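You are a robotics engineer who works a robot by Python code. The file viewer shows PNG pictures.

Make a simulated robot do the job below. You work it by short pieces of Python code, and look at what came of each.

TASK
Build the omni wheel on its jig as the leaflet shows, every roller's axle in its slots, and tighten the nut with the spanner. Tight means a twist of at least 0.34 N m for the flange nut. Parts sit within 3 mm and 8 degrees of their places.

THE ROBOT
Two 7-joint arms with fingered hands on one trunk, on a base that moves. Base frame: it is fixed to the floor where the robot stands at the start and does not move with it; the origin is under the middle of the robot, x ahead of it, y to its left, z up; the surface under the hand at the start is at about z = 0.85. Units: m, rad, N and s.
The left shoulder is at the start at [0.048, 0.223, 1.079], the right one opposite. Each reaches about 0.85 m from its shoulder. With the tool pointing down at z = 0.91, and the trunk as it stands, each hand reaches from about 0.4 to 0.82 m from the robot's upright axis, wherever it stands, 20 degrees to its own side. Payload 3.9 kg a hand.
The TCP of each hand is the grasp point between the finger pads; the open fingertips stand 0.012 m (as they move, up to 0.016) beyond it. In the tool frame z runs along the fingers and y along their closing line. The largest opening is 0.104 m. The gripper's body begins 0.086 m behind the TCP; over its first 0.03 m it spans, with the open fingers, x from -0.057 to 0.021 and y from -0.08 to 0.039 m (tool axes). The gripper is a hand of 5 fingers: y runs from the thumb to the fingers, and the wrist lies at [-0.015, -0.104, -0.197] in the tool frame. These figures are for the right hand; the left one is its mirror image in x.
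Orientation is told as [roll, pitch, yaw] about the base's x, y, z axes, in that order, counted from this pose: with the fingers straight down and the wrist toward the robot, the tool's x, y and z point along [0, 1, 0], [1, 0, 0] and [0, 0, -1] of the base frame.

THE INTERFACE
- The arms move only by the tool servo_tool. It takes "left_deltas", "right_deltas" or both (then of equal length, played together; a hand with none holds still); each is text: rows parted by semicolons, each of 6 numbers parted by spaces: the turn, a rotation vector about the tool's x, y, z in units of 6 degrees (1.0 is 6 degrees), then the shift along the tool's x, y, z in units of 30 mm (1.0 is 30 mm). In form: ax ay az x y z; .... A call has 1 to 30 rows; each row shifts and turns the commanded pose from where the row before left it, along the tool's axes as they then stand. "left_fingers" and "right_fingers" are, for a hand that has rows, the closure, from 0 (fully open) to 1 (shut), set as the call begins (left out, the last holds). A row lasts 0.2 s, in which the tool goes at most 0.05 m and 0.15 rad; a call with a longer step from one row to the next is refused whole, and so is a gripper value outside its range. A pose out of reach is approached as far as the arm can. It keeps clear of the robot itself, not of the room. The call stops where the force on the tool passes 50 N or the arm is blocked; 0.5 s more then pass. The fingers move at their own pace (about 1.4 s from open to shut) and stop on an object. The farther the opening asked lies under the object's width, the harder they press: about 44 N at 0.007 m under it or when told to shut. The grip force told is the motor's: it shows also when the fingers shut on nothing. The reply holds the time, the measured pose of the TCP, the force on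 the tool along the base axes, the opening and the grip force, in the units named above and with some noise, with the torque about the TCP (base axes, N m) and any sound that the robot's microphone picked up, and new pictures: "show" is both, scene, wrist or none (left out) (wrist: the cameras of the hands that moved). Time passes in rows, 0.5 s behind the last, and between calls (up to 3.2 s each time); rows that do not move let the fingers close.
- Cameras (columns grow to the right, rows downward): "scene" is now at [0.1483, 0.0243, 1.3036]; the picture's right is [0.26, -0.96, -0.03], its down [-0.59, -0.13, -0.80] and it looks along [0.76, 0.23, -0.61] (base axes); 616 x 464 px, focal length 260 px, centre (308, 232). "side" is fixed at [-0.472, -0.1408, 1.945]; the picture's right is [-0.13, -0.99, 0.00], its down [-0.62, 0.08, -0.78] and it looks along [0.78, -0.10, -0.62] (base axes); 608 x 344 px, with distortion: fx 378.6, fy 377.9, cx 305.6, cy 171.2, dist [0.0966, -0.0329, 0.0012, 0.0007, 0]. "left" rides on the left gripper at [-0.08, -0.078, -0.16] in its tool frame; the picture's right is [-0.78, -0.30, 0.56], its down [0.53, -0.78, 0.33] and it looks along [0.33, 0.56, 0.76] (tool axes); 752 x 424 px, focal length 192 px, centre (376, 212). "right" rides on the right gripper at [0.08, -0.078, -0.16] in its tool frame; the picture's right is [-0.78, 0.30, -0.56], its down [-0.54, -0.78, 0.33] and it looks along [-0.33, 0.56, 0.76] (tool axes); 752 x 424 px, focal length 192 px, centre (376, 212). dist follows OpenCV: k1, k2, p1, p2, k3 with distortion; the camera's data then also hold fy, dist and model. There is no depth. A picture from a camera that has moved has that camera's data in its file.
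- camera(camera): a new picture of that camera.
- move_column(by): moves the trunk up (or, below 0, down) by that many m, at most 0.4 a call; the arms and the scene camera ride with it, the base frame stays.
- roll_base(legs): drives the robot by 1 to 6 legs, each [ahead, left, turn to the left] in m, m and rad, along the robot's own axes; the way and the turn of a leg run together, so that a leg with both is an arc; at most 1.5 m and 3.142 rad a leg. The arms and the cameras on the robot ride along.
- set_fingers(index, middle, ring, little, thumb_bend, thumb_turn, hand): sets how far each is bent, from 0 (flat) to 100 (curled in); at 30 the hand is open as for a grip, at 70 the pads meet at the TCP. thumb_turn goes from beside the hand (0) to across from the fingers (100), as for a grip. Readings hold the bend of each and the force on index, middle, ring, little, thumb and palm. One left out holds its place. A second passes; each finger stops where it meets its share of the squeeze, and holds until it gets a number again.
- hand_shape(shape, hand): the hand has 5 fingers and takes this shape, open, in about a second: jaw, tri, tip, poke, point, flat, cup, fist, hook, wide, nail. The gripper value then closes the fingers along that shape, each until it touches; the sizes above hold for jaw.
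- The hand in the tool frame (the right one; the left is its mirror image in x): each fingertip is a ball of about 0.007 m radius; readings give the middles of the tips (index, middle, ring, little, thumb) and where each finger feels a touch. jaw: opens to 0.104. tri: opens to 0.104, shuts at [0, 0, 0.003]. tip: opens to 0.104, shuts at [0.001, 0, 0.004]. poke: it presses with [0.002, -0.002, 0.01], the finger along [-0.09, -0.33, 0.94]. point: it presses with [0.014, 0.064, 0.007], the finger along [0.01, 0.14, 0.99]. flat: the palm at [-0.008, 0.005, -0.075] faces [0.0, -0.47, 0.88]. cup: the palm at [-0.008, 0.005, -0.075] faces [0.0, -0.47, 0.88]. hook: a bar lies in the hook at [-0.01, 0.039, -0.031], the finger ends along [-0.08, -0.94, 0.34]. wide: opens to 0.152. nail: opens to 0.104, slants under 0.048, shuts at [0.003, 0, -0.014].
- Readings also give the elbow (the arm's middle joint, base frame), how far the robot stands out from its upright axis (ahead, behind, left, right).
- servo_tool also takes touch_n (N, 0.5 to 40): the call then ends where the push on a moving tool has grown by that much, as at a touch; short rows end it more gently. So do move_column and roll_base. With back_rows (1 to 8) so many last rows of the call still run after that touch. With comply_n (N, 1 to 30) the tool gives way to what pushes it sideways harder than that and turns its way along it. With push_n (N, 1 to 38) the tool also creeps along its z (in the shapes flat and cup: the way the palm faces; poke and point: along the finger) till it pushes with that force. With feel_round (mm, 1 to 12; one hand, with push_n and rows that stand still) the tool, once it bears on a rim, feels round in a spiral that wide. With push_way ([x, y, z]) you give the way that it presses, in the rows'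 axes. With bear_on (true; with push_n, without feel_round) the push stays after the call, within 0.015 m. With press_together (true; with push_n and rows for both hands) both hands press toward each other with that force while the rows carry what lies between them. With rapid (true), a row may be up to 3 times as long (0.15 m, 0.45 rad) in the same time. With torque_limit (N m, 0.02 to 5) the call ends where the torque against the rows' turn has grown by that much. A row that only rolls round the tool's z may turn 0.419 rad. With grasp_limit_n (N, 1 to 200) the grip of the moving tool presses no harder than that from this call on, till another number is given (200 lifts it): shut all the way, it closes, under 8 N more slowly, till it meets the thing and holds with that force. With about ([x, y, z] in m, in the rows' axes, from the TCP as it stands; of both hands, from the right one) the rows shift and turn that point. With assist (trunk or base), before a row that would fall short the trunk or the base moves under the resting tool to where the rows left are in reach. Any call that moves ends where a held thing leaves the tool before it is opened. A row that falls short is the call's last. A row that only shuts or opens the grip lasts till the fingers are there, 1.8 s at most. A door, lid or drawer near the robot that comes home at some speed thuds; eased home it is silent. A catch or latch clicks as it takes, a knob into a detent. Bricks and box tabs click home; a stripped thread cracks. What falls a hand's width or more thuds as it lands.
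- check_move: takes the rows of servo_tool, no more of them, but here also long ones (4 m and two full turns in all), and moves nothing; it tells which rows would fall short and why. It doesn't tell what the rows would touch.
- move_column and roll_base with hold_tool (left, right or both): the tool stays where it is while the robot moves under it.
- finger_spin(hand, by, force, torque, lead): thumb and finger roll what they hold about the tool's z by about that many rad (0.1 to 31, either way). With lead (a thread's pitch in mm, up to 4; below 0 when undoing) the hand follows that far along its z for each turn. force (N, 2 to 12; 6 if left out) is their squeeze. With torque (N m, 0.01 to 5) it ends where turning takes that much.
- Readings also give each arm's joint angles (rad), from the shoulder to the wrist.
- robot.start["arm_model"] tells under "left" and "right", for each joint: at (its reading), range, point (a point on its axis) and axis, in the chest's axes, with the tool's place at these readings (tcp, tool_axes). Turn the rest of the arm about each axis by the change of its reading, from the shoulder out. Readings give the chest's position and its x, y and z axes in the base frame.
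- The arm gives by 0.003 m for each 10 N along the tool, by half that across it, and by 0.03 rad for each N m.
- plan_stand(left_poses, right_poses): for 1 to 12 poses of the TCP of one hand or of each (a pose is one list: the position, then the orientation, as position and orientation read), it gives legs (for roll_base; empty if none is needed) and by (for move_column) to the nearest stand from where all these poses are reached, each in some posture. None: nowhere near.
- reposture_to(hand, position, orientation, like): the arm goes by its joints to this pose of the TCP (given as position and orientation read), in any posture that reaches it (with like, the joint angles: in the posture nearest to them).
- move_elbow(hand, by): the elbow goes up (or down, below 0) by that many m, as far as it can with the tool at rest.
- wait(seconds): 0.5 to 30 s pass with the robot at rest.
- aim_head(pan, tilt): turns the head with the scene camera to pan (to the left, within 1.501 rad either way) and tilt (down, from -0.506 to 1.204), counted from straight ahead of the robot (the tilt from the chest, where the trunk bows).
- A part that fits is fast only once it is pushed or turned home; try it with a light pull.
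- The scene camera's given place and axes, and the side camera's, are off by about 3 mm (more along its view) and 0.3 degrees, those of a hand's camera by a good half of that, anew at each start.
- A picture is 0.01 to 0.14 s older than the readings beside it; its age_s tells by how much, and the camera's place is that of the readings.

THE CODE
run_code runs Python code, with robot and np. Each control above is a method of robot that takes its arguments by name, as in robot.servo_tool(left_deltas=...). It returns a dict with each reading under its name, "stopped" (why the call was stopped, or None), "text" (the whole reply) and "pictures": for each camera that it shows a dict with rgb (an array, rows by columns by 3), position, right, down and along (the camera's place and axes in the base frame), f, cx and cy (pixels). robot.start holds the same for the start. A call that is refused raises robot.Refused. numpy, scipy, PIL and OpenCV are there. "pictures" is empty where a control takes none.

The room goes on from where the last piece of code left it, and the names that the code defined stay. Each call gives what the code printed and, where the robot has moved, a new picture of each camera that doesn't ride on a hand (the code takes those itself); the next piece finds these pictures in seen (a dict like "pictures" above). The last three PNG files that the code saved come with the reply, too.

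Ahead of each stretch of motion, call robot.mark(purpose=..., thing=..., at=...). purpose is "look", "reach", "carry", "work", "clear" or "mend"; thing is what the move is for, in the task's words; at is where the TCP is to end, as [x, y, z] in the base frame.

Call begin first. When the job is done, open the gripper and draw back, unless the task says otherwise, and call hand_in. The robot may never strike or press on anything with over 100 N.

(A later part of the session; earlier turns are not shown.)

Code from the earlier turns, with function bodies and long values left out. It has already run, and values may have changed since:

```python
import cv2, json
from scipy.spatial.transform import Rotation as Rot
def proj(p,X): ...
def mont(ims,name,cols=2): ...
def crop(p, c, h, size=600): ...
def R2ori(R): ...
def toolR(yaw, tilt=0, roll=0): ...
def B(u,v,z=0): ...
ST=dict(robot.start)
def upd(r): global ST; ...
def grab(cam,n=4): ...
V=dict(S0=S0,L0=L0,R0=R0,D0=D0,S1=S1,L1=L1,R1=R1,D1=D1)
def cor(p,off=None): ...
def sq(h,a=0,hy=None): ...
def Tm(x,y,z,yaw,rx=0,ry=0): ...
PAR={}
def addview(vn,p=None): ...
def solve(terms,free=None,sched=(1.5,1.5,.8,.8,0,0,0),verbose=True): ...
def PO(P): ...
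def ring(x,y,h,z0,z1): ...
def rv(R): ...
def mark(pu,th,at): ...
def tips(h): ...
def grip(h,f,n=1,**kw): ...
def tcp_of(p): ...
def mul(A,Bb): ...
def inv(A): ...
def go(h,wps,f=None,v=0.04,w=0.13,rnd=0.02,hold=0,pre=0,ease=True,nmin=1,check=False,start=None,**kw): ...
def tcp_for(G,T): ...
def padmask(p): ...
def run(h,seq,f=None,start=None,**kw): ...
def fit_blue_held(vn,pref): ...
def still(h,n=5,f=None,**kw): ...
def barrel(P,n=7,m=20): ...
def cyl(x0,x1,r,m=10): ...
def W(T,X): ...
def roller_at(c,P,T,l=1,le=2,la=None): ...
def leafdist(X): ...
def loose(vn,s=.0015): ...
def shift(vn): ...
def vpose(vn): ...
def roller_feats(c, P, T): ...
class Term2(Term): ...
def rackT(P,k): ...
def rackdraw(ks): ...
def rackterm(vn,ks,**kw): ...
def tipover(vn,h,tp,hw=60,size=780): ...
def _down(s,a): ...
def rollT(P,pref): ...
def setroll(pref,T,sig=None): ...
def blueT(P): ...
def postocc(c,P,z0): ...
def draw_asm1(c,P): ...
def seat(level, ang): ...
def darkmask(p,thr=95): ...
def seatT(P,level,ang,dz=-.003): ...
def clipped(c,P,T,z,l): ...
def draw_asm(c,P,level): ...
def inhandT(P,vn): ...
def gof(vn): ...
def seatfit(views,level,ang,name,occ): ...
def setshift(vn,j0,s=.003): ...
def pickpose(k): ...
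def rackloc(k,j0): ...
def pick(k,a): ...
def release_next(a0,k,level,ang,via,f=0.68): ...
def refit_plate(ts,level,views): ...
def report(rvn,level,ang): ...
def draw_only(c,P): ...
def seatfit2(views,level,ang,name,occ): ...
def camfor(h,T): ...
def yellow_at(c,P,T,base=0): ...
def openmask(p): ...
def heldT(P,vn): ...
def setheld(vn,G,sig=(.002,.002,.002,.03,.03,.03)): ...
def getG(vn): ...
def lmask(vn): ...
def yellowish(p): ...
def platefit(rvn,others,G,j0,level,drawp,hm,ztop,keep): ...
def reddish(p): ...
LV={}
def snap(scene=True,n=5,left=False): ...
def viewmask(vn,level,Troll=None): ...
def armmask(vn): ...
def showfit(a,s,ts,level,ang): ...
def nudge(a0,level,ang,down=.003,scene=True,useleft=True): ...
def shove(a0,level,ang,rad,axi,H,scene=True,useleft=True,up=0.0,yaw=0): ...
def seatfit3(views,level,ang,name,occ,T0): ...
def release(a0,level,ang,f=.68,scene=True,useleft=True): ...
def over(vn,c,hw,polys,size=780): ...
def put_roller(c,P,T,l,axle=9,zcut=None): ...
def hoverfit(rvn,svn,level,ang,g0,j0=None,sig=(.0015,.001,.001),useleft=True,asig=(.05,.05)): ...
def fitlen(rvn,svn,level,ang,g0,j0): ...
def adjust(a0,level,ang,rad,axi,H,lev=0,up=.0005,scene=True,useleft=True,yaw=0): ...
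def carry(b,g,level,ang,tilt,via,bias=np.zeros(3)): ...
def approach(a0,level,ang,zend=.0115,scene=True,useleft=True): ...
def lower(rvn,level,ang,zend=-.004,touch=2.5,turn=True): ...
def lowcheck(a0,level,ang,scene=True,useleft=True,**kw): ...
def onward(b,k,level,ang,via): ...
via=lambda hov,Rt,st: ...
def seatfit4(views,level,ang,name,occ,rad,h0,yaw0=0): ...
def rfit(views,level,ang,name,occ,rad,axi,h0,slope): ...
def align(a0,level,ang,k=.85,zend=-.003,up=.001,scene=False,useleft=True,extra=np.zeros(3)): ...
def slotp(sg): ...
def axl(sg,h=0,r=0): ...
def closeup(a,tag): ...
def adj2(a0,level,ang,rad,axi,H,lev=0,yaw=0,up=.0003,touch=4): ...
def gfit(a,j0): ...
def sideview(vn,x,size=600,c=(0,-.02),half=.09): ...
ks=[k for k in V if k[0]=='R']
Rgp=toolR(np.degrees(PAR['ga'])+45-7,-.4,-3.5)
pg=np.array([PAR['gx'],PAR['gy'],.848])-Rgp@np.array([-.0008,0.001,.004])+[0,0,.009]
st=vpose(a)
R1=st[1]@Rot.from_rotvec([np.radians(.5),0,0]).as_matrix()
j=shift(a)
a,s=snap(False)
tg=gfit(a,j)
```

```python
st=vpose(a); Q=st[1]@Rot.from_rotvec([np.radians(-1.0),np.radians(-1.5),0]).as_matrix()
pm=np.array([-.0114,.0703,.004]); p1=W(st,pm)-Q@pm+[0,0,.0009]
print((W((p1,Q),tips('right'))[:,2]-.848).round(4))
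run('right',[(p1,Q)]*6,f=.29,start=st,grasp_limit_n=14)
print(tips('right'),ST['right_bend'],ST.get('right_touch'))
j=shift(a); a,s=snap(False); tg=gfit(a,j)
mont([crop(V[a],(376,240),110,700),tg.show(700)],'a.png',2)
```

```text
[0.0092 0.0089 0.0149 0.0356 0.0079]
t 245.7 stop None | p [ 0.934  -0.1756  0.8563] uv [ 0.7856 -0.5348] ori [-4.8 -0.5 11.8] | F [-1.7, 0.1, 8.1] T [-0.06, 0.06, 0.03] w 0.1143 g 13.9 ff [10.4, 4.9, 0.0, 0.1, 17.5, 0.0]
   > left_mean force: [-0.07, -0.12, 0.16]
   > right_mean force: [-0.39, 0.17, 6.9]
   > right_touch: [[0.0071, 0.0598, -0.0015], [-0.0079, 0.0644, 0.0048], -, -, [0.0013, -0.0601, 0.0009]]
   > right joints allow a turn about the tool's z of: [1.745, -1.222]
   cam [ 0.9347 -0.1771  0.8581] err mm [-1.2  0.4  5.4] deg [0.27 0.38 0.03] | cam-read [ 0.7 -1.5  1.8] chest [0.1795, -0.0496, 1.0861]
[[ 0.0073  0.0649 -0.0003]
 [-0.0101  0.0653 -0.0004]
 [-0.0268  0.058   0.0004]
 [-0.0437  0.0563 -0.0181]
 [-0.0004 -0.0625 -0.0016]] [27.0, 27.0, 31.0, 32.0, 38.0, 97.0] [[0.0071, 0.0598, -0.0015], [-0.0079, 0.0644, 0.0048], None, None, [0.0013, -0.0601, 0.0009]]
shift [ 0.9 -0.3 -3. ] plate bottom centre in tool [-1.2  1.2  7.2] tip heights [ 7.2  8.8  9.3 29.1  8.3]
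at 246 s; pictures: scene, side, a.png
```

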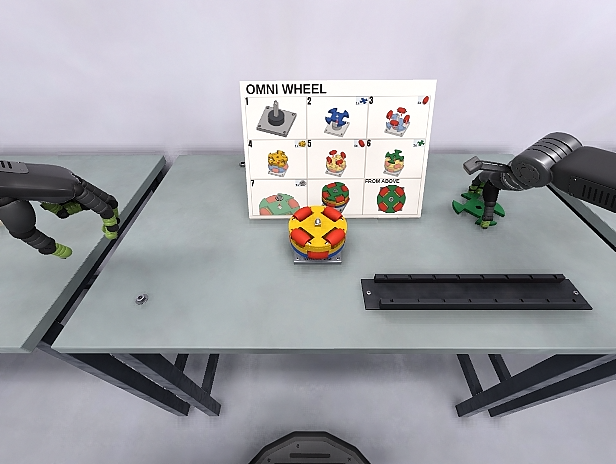

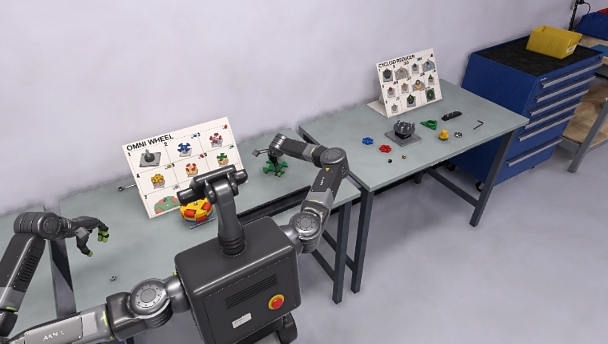

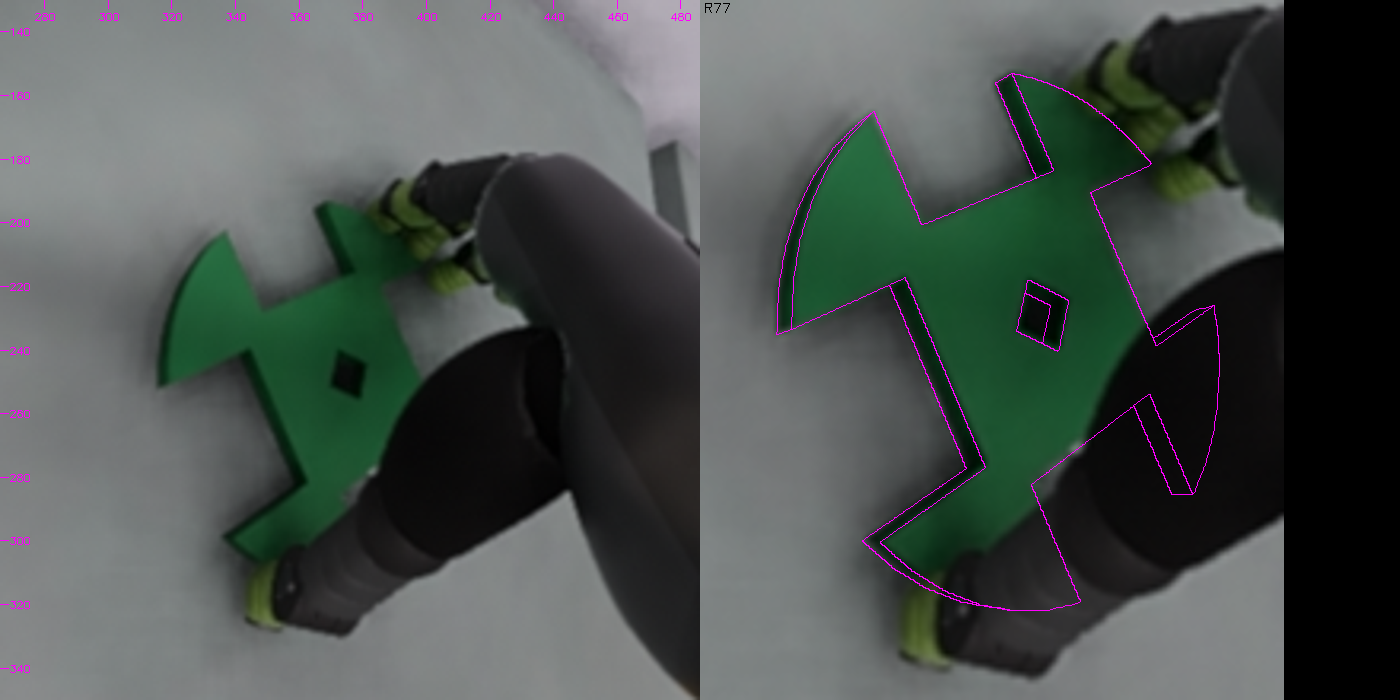

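```python
st=vpose(a); Gg=mul(inv(st),Tm(PAR['gx'],PAR['gy'],PAR['zt'],PAR['ga'])); G0R=Gg[1]; a77=a
mark('carry','green plate',st[0]+[0,0,.011])
run('right',[(st[0]+[0,0,z],st[1]) for z in (.002,.005,.008,.011,.011,.011,.011,.011)],start=st)
print(tips('right'),ST['right_bend'],ST.get('right_touch'))
def heldfit(a,G,j):
    setshift(a,j,.0001); setheld(a,G,(.003,.003,.004,.08,.12,.05))
    def d(c,P): c.prism(heldT(P,a),PO(P),0,P['gt'],1,2,[sq(P['hh'],np.pi/4)])
    X=heldT(PAR,a)[0]; t=Term2(a,d,ring(X[0],X[1],.07,X[2]-.01,X[2]+.015),occl=darkmask(V[a],60)|padmask(V[a]),ign=(9,))
    solve([t],free=lambda n:n[:-1]==a,sched=(2,1.2,.6,0,0),verbose=lambda n:n[:-1]==a)
    T=heldT(PAR,a); print('plate bottom z',T[0][2].round(4),'tilt',np.degrees(T[1][:2,2]).round(2)); return t
j=shift(a); a,s=snap(False); t=heldfit(a,Gg,j); print(Gg[0])
mont([crop(V[a],(376,240),110,700),t.show(700)],'a.png',2)
```

```text
t 247.4 stop None | p [ 0.9354 -0.177   0.8614] uv [ 0.7863 -0.5367] ori [-4.8 -0.3 11.8] | F [-0.3, -0.5, -0.5] T [0.02, -0.01, -0.01] w 0.1133 g 13.9 ff [12.3, 4.0, 0.0, 0.0, 16.6, 0.0]
   > left_mean force: [-0.15, 0.06, 0.02]
   > right_mean force: [-0.11, -0.13, -0.18]
   > right_touch: [[0.0071, 0.0607, -0.0005], [-0.0096, 0.0592, 0.0012], -, -, [-0.0006, -0.0581, -0.0012]]
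   > right joints allow a turn about the tool's z of: [1.745, -1.222]
   cam [ 0.9354 -0.1782  0.862 ] err mm [-0.2 -0.8 -4.1] deg [-0.09  0.14  0.07] | cam-read [-0.  -1.2  0.6] chest [0.1806, -0.0486, 1.0866]
[[ 0.0077  0.0642  0.0001]
 [-0.012   0.0639  0.0008]
 [-0.0268  0.058   0.0004]
 [-0.0437  0.0563 -0.0181]
 [-0.0007 -0.0631  0.0002]] [27.0, 27.0, 31.0, 32.0, 38.0, 97.0] [[0.0071, 0.0607, -0.0005], [-0.0096, 0.0592, 0.0012], None, None, [-0.0006, -0.0581, -0.0012]]
R78a -0.0004(7.0); R78r 0.0081(12.4); R78s 0.0165(11.2); R78x -0.0005(0.3); R78y 0.0009(0.4); R78z 0.0079(0.7)
plate bottom z 0.8511 tilt [ 0.79 -0.74]
[-0.0012435   0.00123332  0.00720921]
at 247 s; pictures: scene, side, a.png
```

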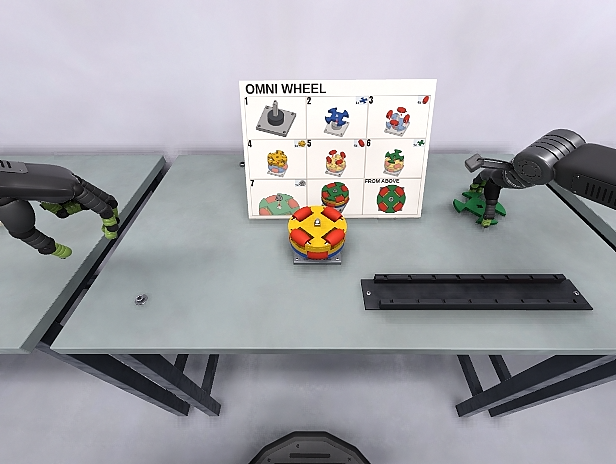

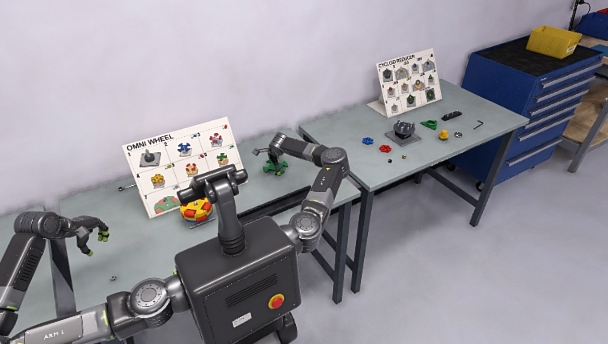

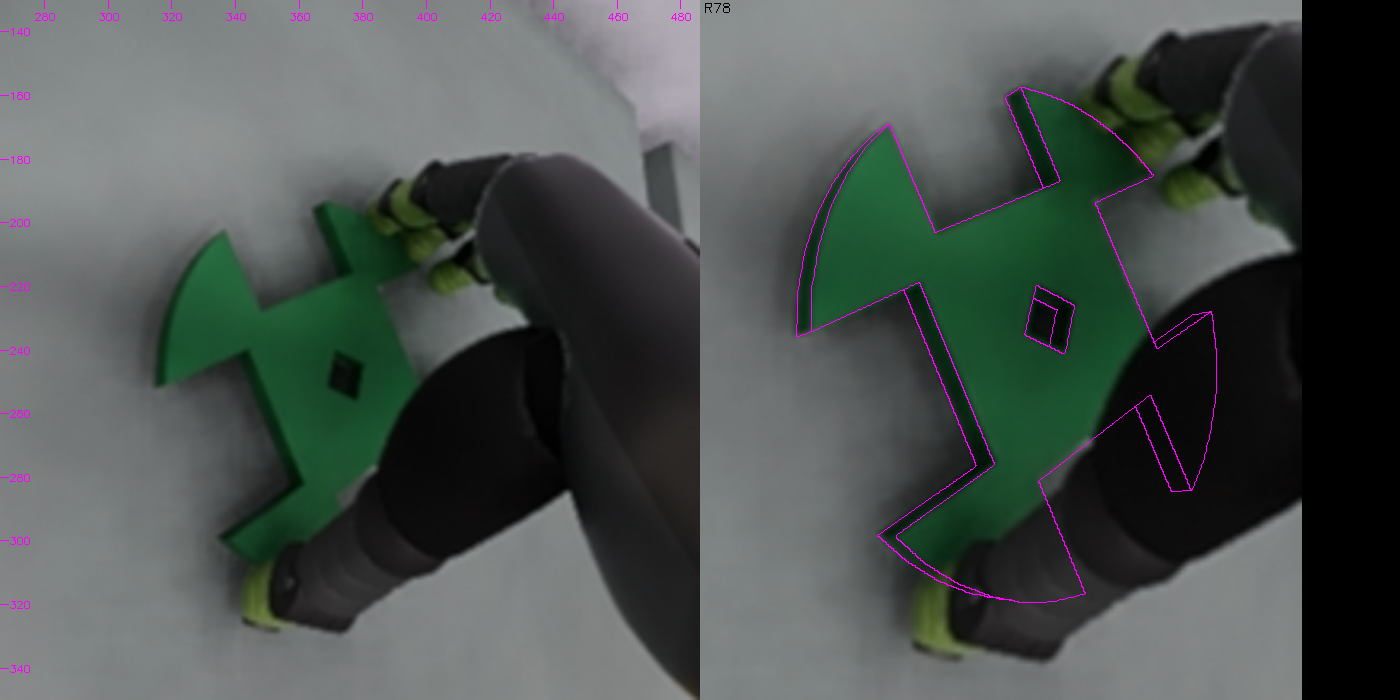

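```python
st=vpose(a); Gg2=getG(a); a78=a
Tt=Tm(PAR['jx'],PAR['jy'],.9425,PAR['ja']-np.pi/4); tt=tcp_for(Gg2,Tt); print(tt[0],np.degrees(R2ori(tt[1])))
Rm=Rot.from_rotvec(rv(tt[1]@st[1].T)*.4).as_matrix()@st[1]
wp1=[(st[0]+[-.012,-.003,.012],st[1]),(B(.665,-.485,.892),Rm)]
wp2=[(B(.645,-.36,.90),Rm),(B(.645,-.27,.955),tt[1]),(tt[0]+B(0,-.03,.012),tt[1]),tt]
c=go('right',wp1+wp2+[(tt[0]-[0,0,.026],tt[1])],start=st,v=.03,w=.1,rnd=.03,check=True)
if 'every row is in reach' in c['text']:
    mark('carry','green plate',tt[0]-[0,0,.025])
    go('right',wp1,start=st,v=.02,w=.1,rnd=.02)
    print(tips('right'),ST['right_bend'],ST.get('right_touch'))
    j=shift(a); a,s=snap(False); t=heldfit(a,Gg2,j)
    mont([crop(V[a],(376,240),110,700),t.show(700)],'a.png',2)
```

```text
[0.65457987 0.14716751 0.95031404] [-5.67633152 -0.8711972  17.67291111]
20 rows: every row is in reach
right fingertips at the last pose, as now bent (base frame): [[0.711, 0.175, 0.927], [0.716, 0.158, 0.928], [0.715, 0.141, 0.93], [0.717, 0.127, 0.95], [0.592, 0.129, 0.925]]
t 250.3 stop None | p [ 0.8032 -0.1755  0.8961] uv [ 0.6658 -0.4824] ori [-5.2 -0.5 14.2] | F [-0.2, -0.2, -0.4] T [0.02, 0.0, 0.03] w 0.1132 g 14.0 ff [13.0, 3.9, 0.0, 0.1, 17.2, 0.0]
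   > right_touch: [[0.0074, 0.0599, -0.0002], [-0.0095, 0.0583, 0.001], -, -, [0.0002, -0.0582, -0.0006]]
   > right joints allow a turn about the tool's z of: [2.443, -3.316]
   cam [ 0.8026 -0.1769  0.8964] err mm [-1.   1.3  4.4] deg [ 0.02 -0.06 -0.06] | read err [0.6 1.2 1.7] cam-read [-0.6 -1.4  0.3] q [2.068, 1.22, -1.974, 1.934, 1.073, -1.141, 0.991]
[[ 0.0064  0.0638 -0.0002]
 [-0.012   0.0639  0.0008]
 [-0.0268  0.058   0.0004]
 [-0.0437  0.0563 -0.0181]
 [ 0.001  -0.0629 -0.0011]] [27.0, 28.0, 31.0, 32.0, 38.0, 97.0] [[0.0074, 0.0599, -0.0002], [-0.0095, 0.0583, 0.001], None, None, [0.0002, -0.0582, -0.0006]]
R79a -0.0118(4.1); R79r 0.0171(7.7); R79s -0.0160(8.3); R79x -0.0013(0.2); R79y 0.0015(0.2); R79z 0.0091(0.4)
plate bottom z 0.8844 tilt [0.51 1.49]
at 250 s; pictures: scene, side, a.png
```

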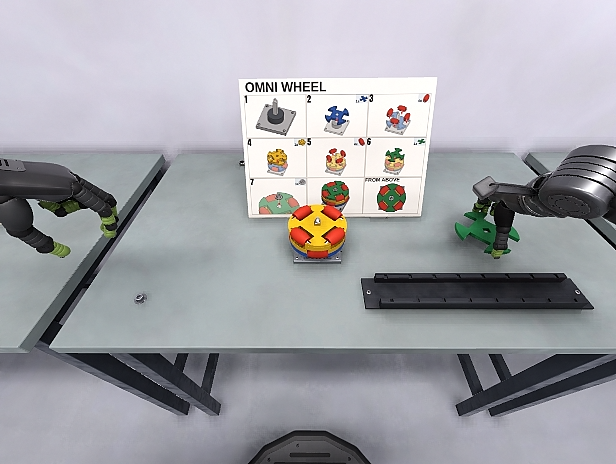

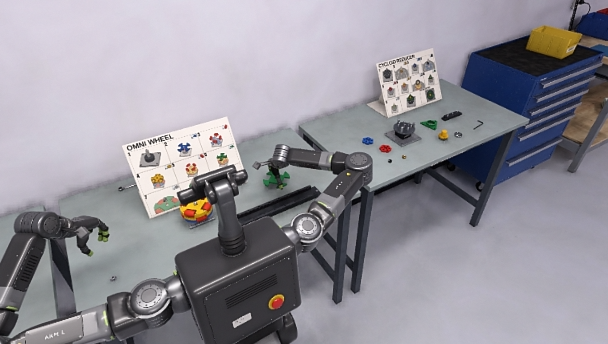

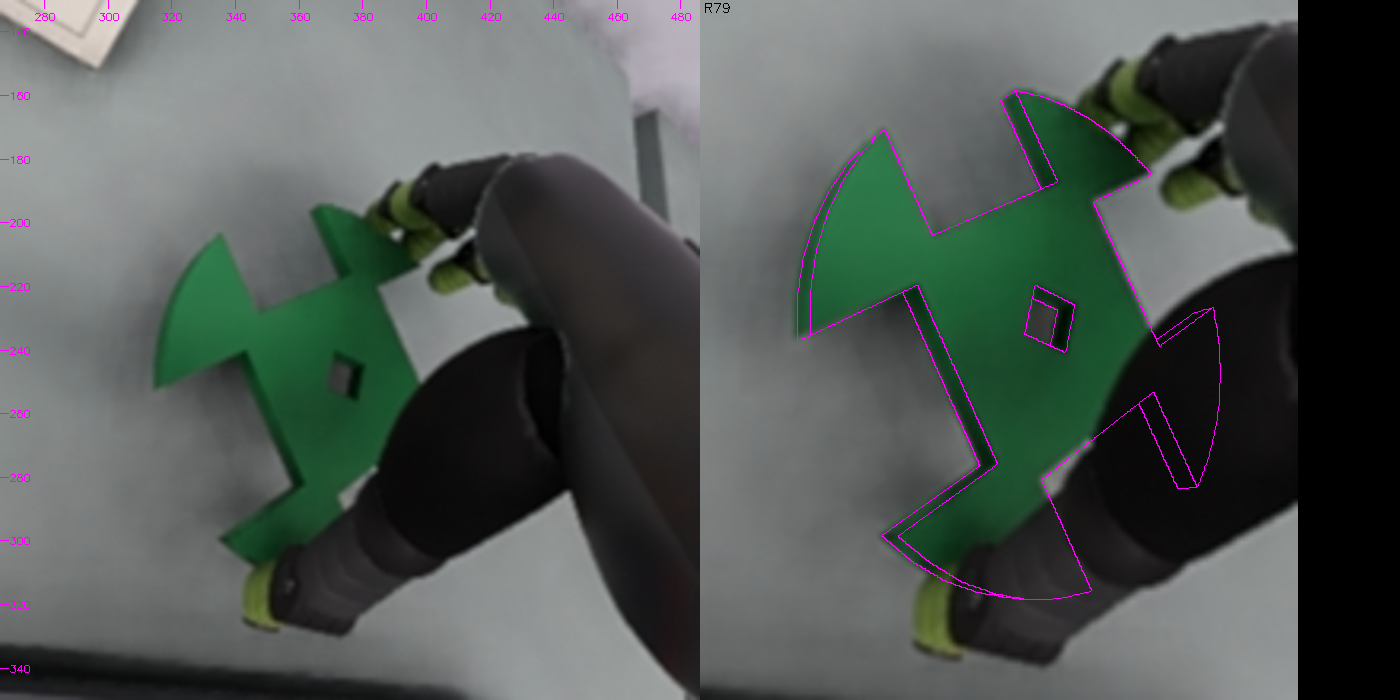

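```python
st=vpose(a); Gg3=getG(a); Gg2=((Gg2[0]+Gg3[0])/2,Rot.from_rotvec(rv(Gg3[1]@Gg2[1].T)*.5).as_matrix()@Gg2[1])
tt=tcp_for(Gg2,Tt)
wp2=[(B(.65,-.37,.915),Rm),(B(.65,-.28,.96),tt[1]),(tt[0]+B(0,-.03,.011),tt[1]),tt]
go('right',wp2,start=st,v=.026,w=.1,rnd=.03,hold=1)
print(tips('right'),ST['right_bend'],ST.get('right_touch'))
j=shift(a); a,s=snap()
def green_at(c,P,T): c.prism(T,PO(P),0,P['gt'],1,2,[sq(P['hh'],np.pi/4)])
def greenish(p):
    x=p['rgb'].astype(int); return (x[...,1]>x[...,0]+15)&(x[...,2]>x[...,0]-2)
def gplate(a,s,G,j,others=True):
    setshift(s,np.zeros(3)); 
    ts,T,dy=platefit(a,[(s,np.zeros(3)),(LV[a],shift('L70w'))] if others else [],G,j,1,green_at,darkmask(V[a],60)|padmask(V[a]),.008,lambda p:greenish(p)|yellowish(p))
    mont([crop(V[a],(370,248),70,560),crop(V[s],(.656,.146,.92),42,560),crop(cor(V[LV[a]]),(.656,.146,.92),40,560)]+[t.show(560) for t in ts],'a.png',3)
    return ts,T,dy
ts,T,dy=gplate(a,s,Gg2,np.array([0,.001,-.002]))
```

```text
t 254.6 stop None | p [0.6525 0.149  0.9522] uv [ 0.6576 -0.1247] ori [-4.9 -1.1 17.5] | F [-0.1, 0.3, -0.8] T [0.03, 0.0, -0.01] w 0.1137 g 14.3 ff [13.5, 3.5, 0.0, 0.0, 17.4, 0.0]
   > right_touch: [[0.008, 0.0589, -0.0005], [-0.0107, 0.0588, 0.0021], -, -, [-0.0007, -0.0574, -0.0006]]
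   > right joints allow a turn about the tool's z of: [1.92, -2.967]
   cam [0.6516 0.1488 0.9513] err mm [-2.6  1.4  0.4] deg [-0.23 -0.06 -0.08] | read err [-1.3 -0.  -1.4] cam-read [-0.9 -0.2 -0.9] q [2.072, 0.278, -1.785, 1.766, 1.234, -1.487, 1.599]
[[ 0.0059  0.0627  0.    ]
 [-0.012   0.0639  0.0008]
 [-0.0268  0.058   0.0004]
 [-0.0437  0.0563 -0.0181]
 [ 0.001  -0.0629 -0.0011]] [28.0, 28.0, 31.0, 32.0, 38.0, 97.0] [[0.008, 0.0589, -0.0005], [-0.0107, 0.0588, 0.0021], None, None, [-0.0007, -0.0574, -0.0006]]
R80a -0.0086(8.1); R80r 0.0113(11.7); R80s -0.0182(10.3); R80x -0.0014(0.3); R80y 0.0011(0.4); R80z 0.0084(0.6)
shift [0.6 1.4 0.3] hole-jig mm [-1.9  2.2] z 0.9433 yaw err 0.07 tilt [-0.43  1.22]
at 255 s; pictures: scene, side, a.png
```

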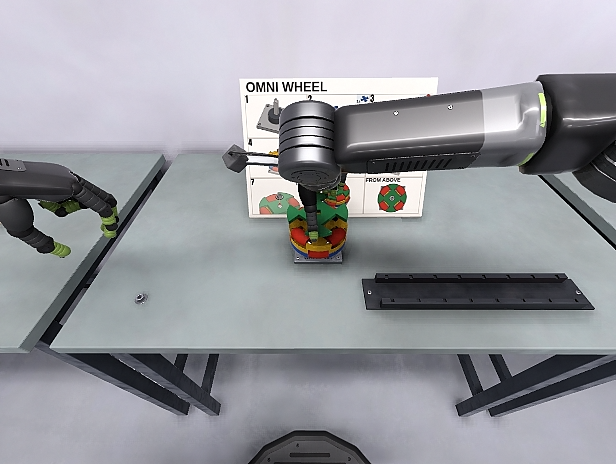

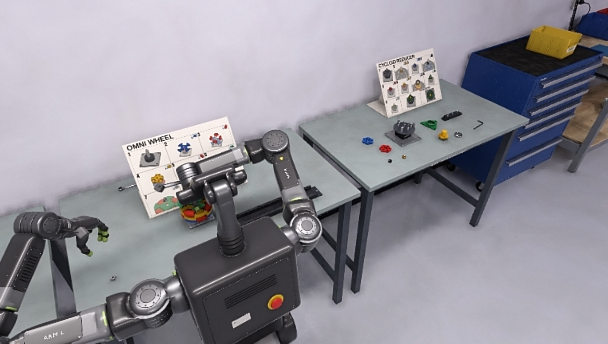

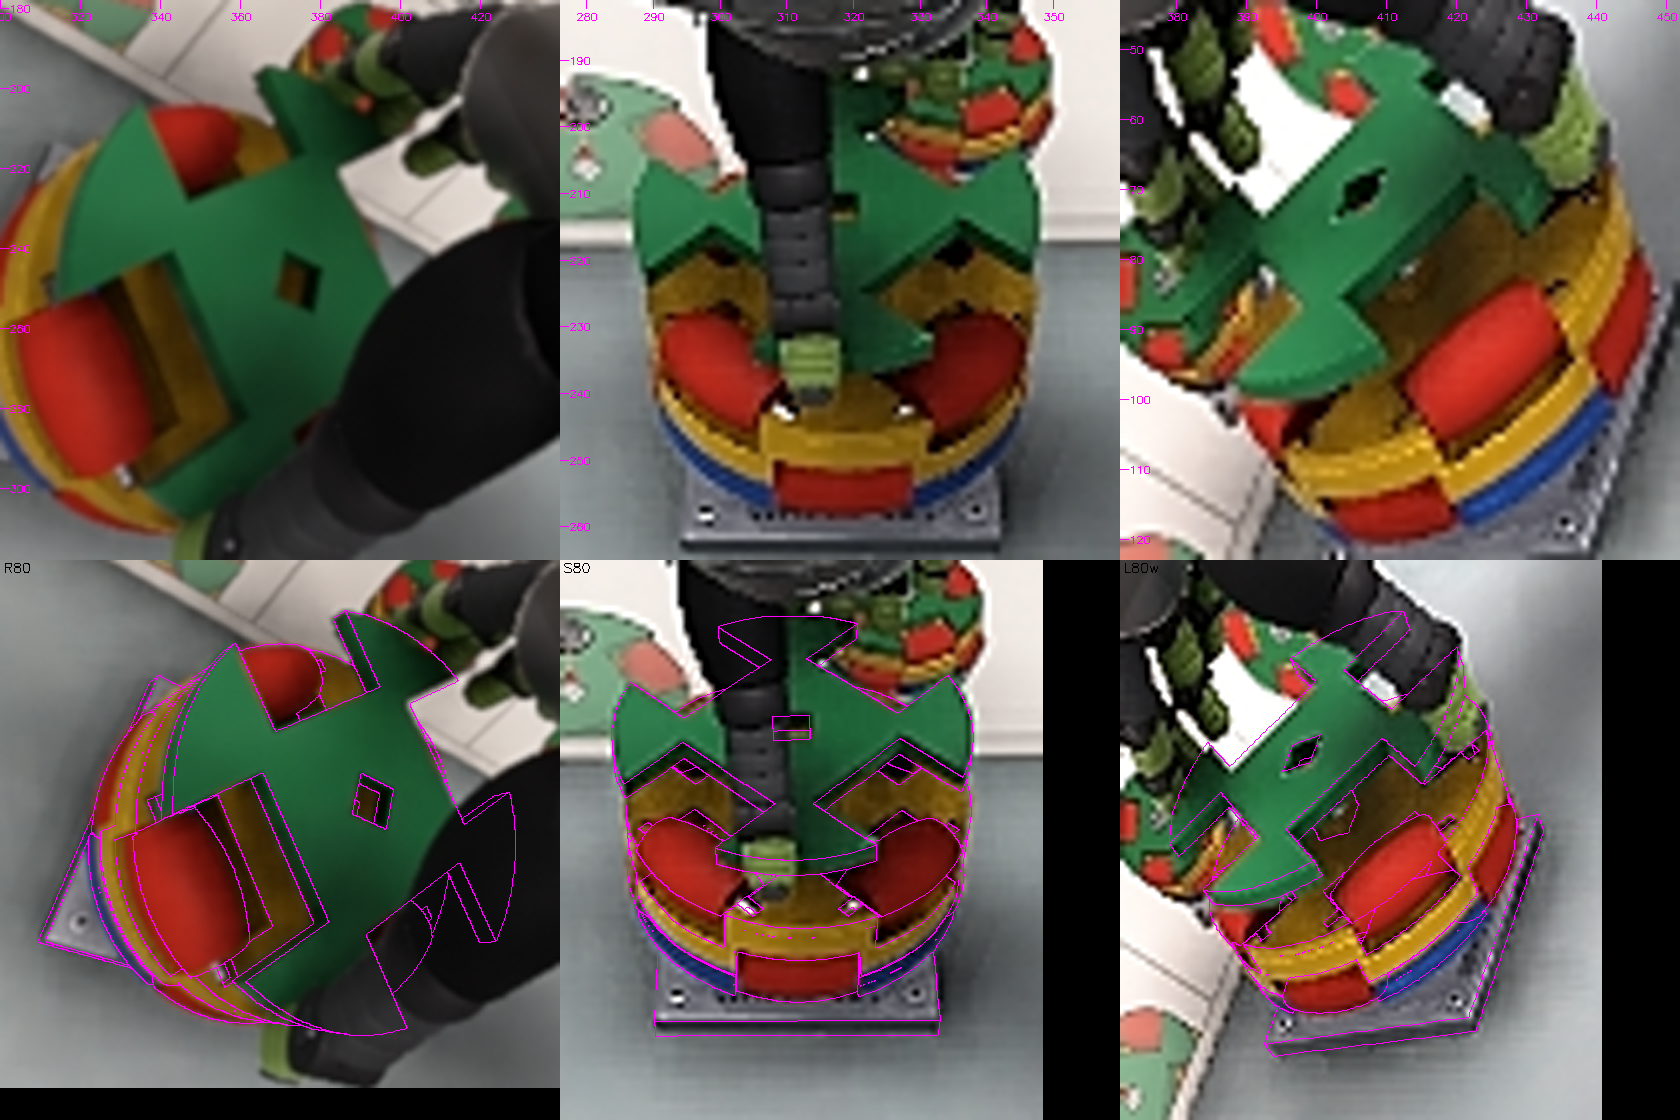

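```python
print(np.degrees(PAR['qa'])+45)
def gto(a,z,k=1.):
    G=getG(a); T=heldT(PAR,a); Tt=Tm(PAR['jx'],PAR['jy'],z,PAR['ja']-np.pi/4+np.radians(.25))
    Tt=(Tt[0],Rot.from_rotvec(rv(Tt[1]@T[1].T)*k).as_matrix()@T[1]); return tcp_for(G,Tt)
st=vpose(a); seq=[gto(a,z,.85) for z in(.9415,.938,.9345,.9315,.9295)]
run('right',seq,start=st,touch_n=3)
G=getG(a); j=shift(a); a,s=snap(); ts,T,dy=gplate(a,s,G,j)
```

```text
24.02719820978915
t 256.0 stop None | p [0.6535 0.145  0.9375] uv [ 0.6569 -0.1288] ori [-4.  -0.9 17.5] | F [0.7, -1.1, -1.6] T [0.01, 0.03, 0.04] w 0.1137 g 14.1 ff [13.6, 3.5, 0.0, 0.0, 17.3, 0.1]
   > right_touch: [[0.007, 0.0589, -0.0009], [-0.0096, 0.0593, 0.0009], -, -, [0.0001, -0.0575, -0.0017]]
   > right joints allow a turn about the tool's z of: [2.094, -2.967]
   cam [0.6522 0.1446 0.9394] err mm [-1.9 -3.2  1.7] deg [-0.3   0.13 -0.14] | cam-read [-1.3 -0.4  1.9] chest [0.1811, -0.0466, 1.0844]
R81a -0.0099(8.1); R81r 0.0089(12.5); R81s -0.0332(10.6); R81x -0.0015(0.3); R81y 0.0013(0.4); R81z 0.0075(0.6)
shift [ 0.9  1.9 -2.1] hole-jig mm [-0.8 -1.3] z 0.93 yaw err 0.16 tilt [-0.32  1.26]
at 256 s; pictures: scene, side, a.png
```

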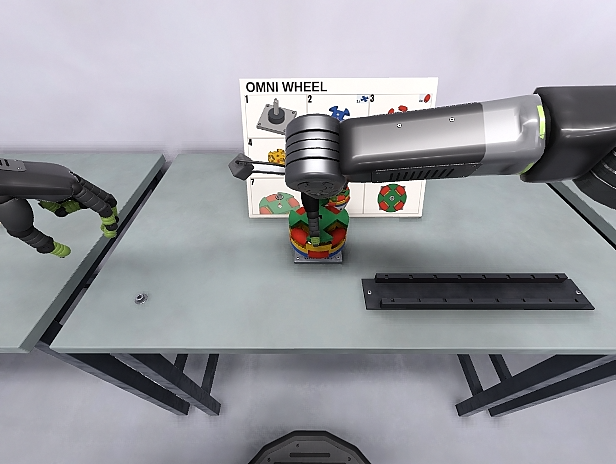

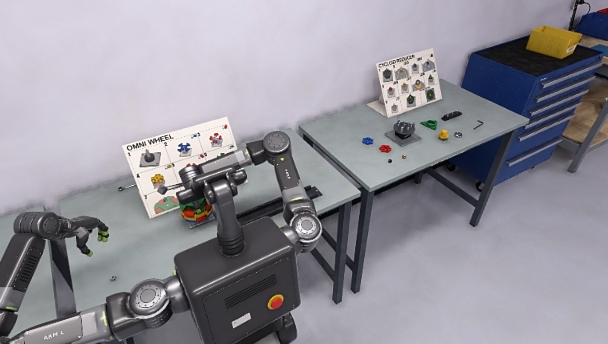

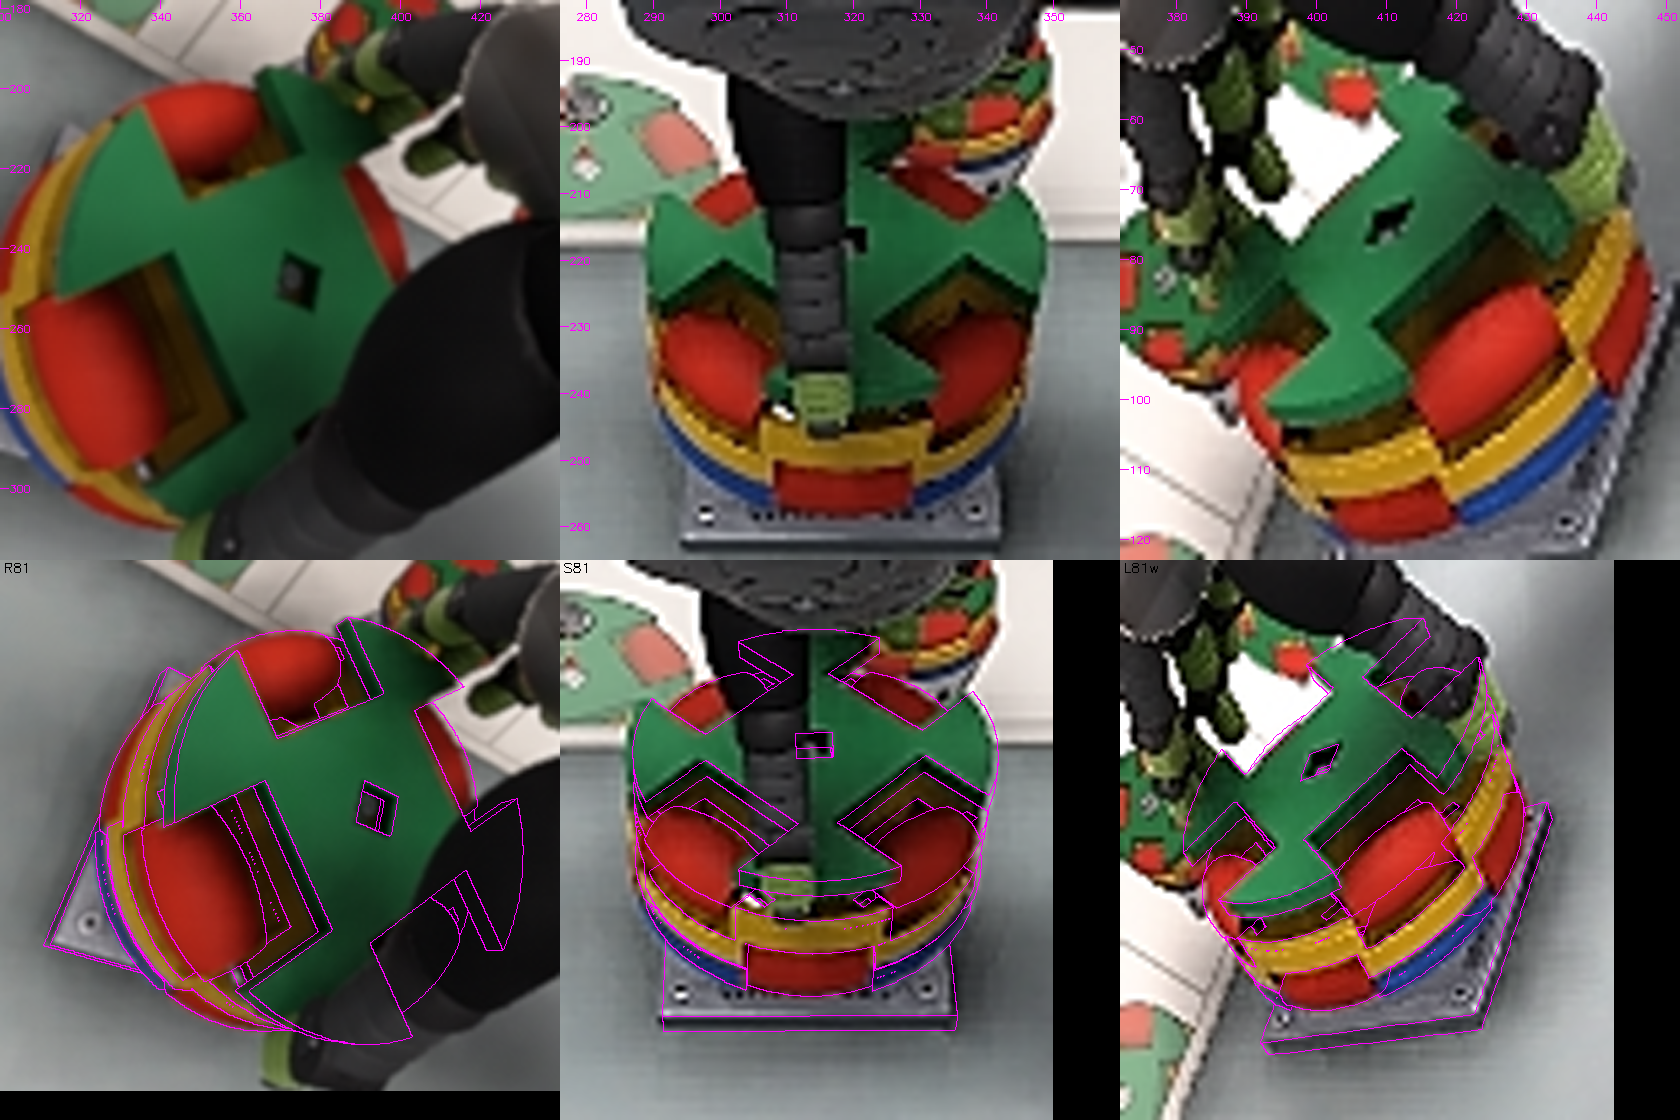

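```python
st=vpose(a)
def gto(a,z,k=1.,kx=1.):
    G=getG(a); T=heldT(PAR,a); Tt=Tm(PAR['jx'],PAR['jy'],z,PAR['ja']-np.pi/4)
    p=Tt[0].copy(); p[:2]=T[0][:2]+(p[:2]-T[0][:2])*kx
    return tcp_for(G,(p,Rot.from_rotvec(rv(Tt[1]@T[1].T)*k).as_matrix()@T[1]))
seq=[gto(a,z,.85,.9) for z in(.9295,.9285,.927,.9255,.924,.9225,.921,.9195,.918,.9165,.915)]
run('right',seq,start=st,touch_n=4)
G=getG(a); j=shift(a); a,s=snap(); ts,T,dy=gplate(a,s,G,j)
```

```text
t 258.2 stop stopped in row 9 (right hand): the force on the tool changed by as much as was asked; the commanded pose now lies on the row's line, as far along as the tool got | p [0.654  0.1475 0.93  ] uv [ 0.6584 -0.1267] ori [-2.7 -1.1 17.3] | F [-0.7, -2.0, 0.9] T [0.02, -0.06, 0.01] w 0.114 g 13.9 ff [13.2, 3.4, 0.0, 0.0, 17.1, 0.1]
   > right_touch: [[0.007, 0.0591, -0.0008], [-0.0108, 0.0589, 0.0008], -, -, [-0.0007, -0.0574, -0.0024]]
   > right joints allow a turn about the tool's z of: [2.094, -3.142]
   > stopped in row 9 (right hand): the force on the tool changed by as much as was asked; the commanded pose now lies on the row's line, as far along as the tool got
   cam [0.6538 0.1454 0.9337] err mm [-0.1 -2.1 11.3] deg [ 0.4  -0.22  0.16] | cam-read [-0.2 -2.1  3.7] chest [0.1808, -0.047, 1.0849]
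R82a -0.0102(8.4); R82r 0.0097(12.6); R82s -0.0278(10.5); R82x -0.0021(0.3); R82y 0.0016(0.4); R82z 0.0072(0.6)
shift [ 0.   2.9 -0.7] hole-jig mm [0.3 0.3] z 0.926 yaw err 0.21 tilt [-0.13 -0.49]
at 258 s; pictures: scene, side, a.png
```

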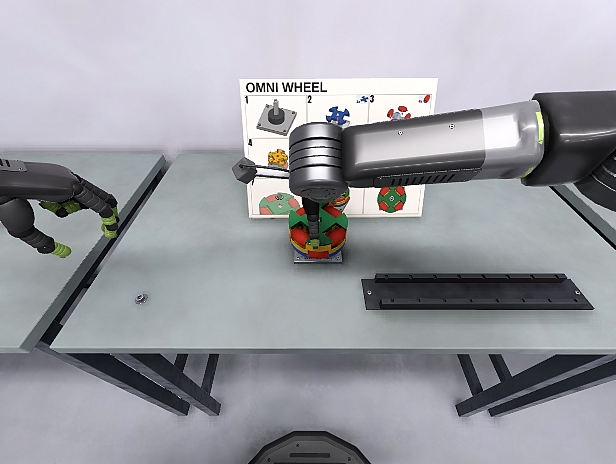

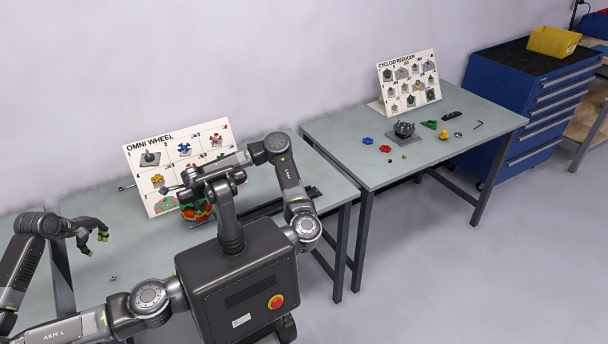

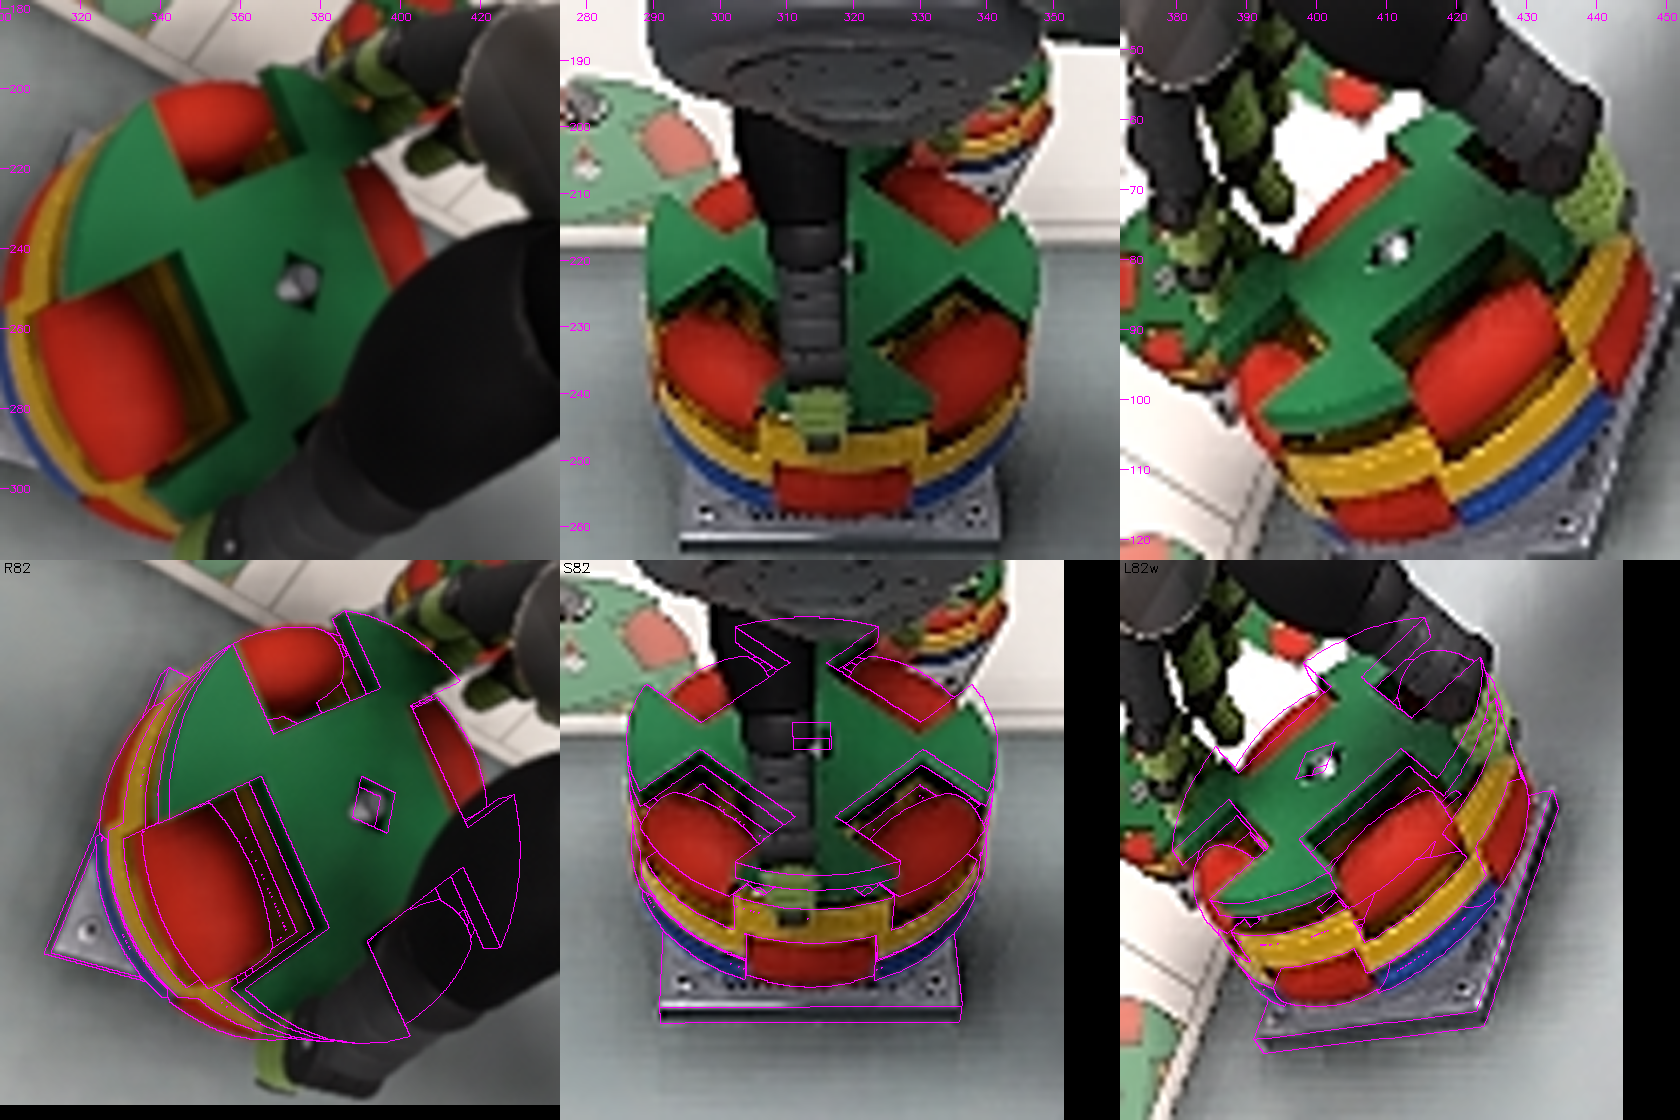

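```python
r=upd(robot.wait(seconds=1)); print(r['text'][:900])
addview('R82b',grab('right',10)); addview('L82b',grab('left',10)); addview('S82b',grab('scene',10))
mont([crop(V['R82b'],(345,215),28,620),crop(V['R82b'],(375,248),16,620),crop(V['R82b'],(325,278),30,620),crop(cor(V['L82b']),(412,92),24,620),crop(V['S82b'],(304,236),16,620),crop(V['S82b'],(335,234),16,620)],'a.png',3)
```

```text
time: 259.2
left_position: [0.3998, 0.4009, 1.0165]
left_orientation: [0.005, -0.001, -0.353]
left_contact_force: [0.2, 0.4, -0.3]
left_mean force: [0.41, 0.13, 0.09]
left_torque: [0.03, 0.03, 0.03]
left_gripper_width: 0.0417
left_gripper_force: 0.0
left_shape: tri
left_bend: [54.0, 54.0, 95.0, 96.0, 54.0, 100.0]
left_finger forces: [0.0, 0.0, 0.0, 0.0, 0.0, 0.0]
left_fingertips: [[-0.0096, 0.028, 0.0042], [0.0088, 0.0286, 0.0043], [0.0252, -0.0076, -0.0551], [0.0354, -0.0078, -0.0617], [0.0004, -0.029, 0.0025]]
left_joint angles: [1.95, 1.494, -1.358, 2.068, 1.908, -1.323, -0.147]
left_elbow: [0.0283, 0.4849, 1.0975]
right_position: [0.6541, 0.1476, 0.93]
right_orientation: [-0.047, -0.02, 0.302]
right_contact_force: [-1.3, -1.3, -0.6]
right_mean force: [0.11, -1.56, 0.46]
right_torque: [-0.01, -0.03, 0.01]
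right_gripper_width: 0.114
right_gripper_force: 13.9
right_shape: wide
right_ben
at 259 s; pictures: scene, side, a.png
```

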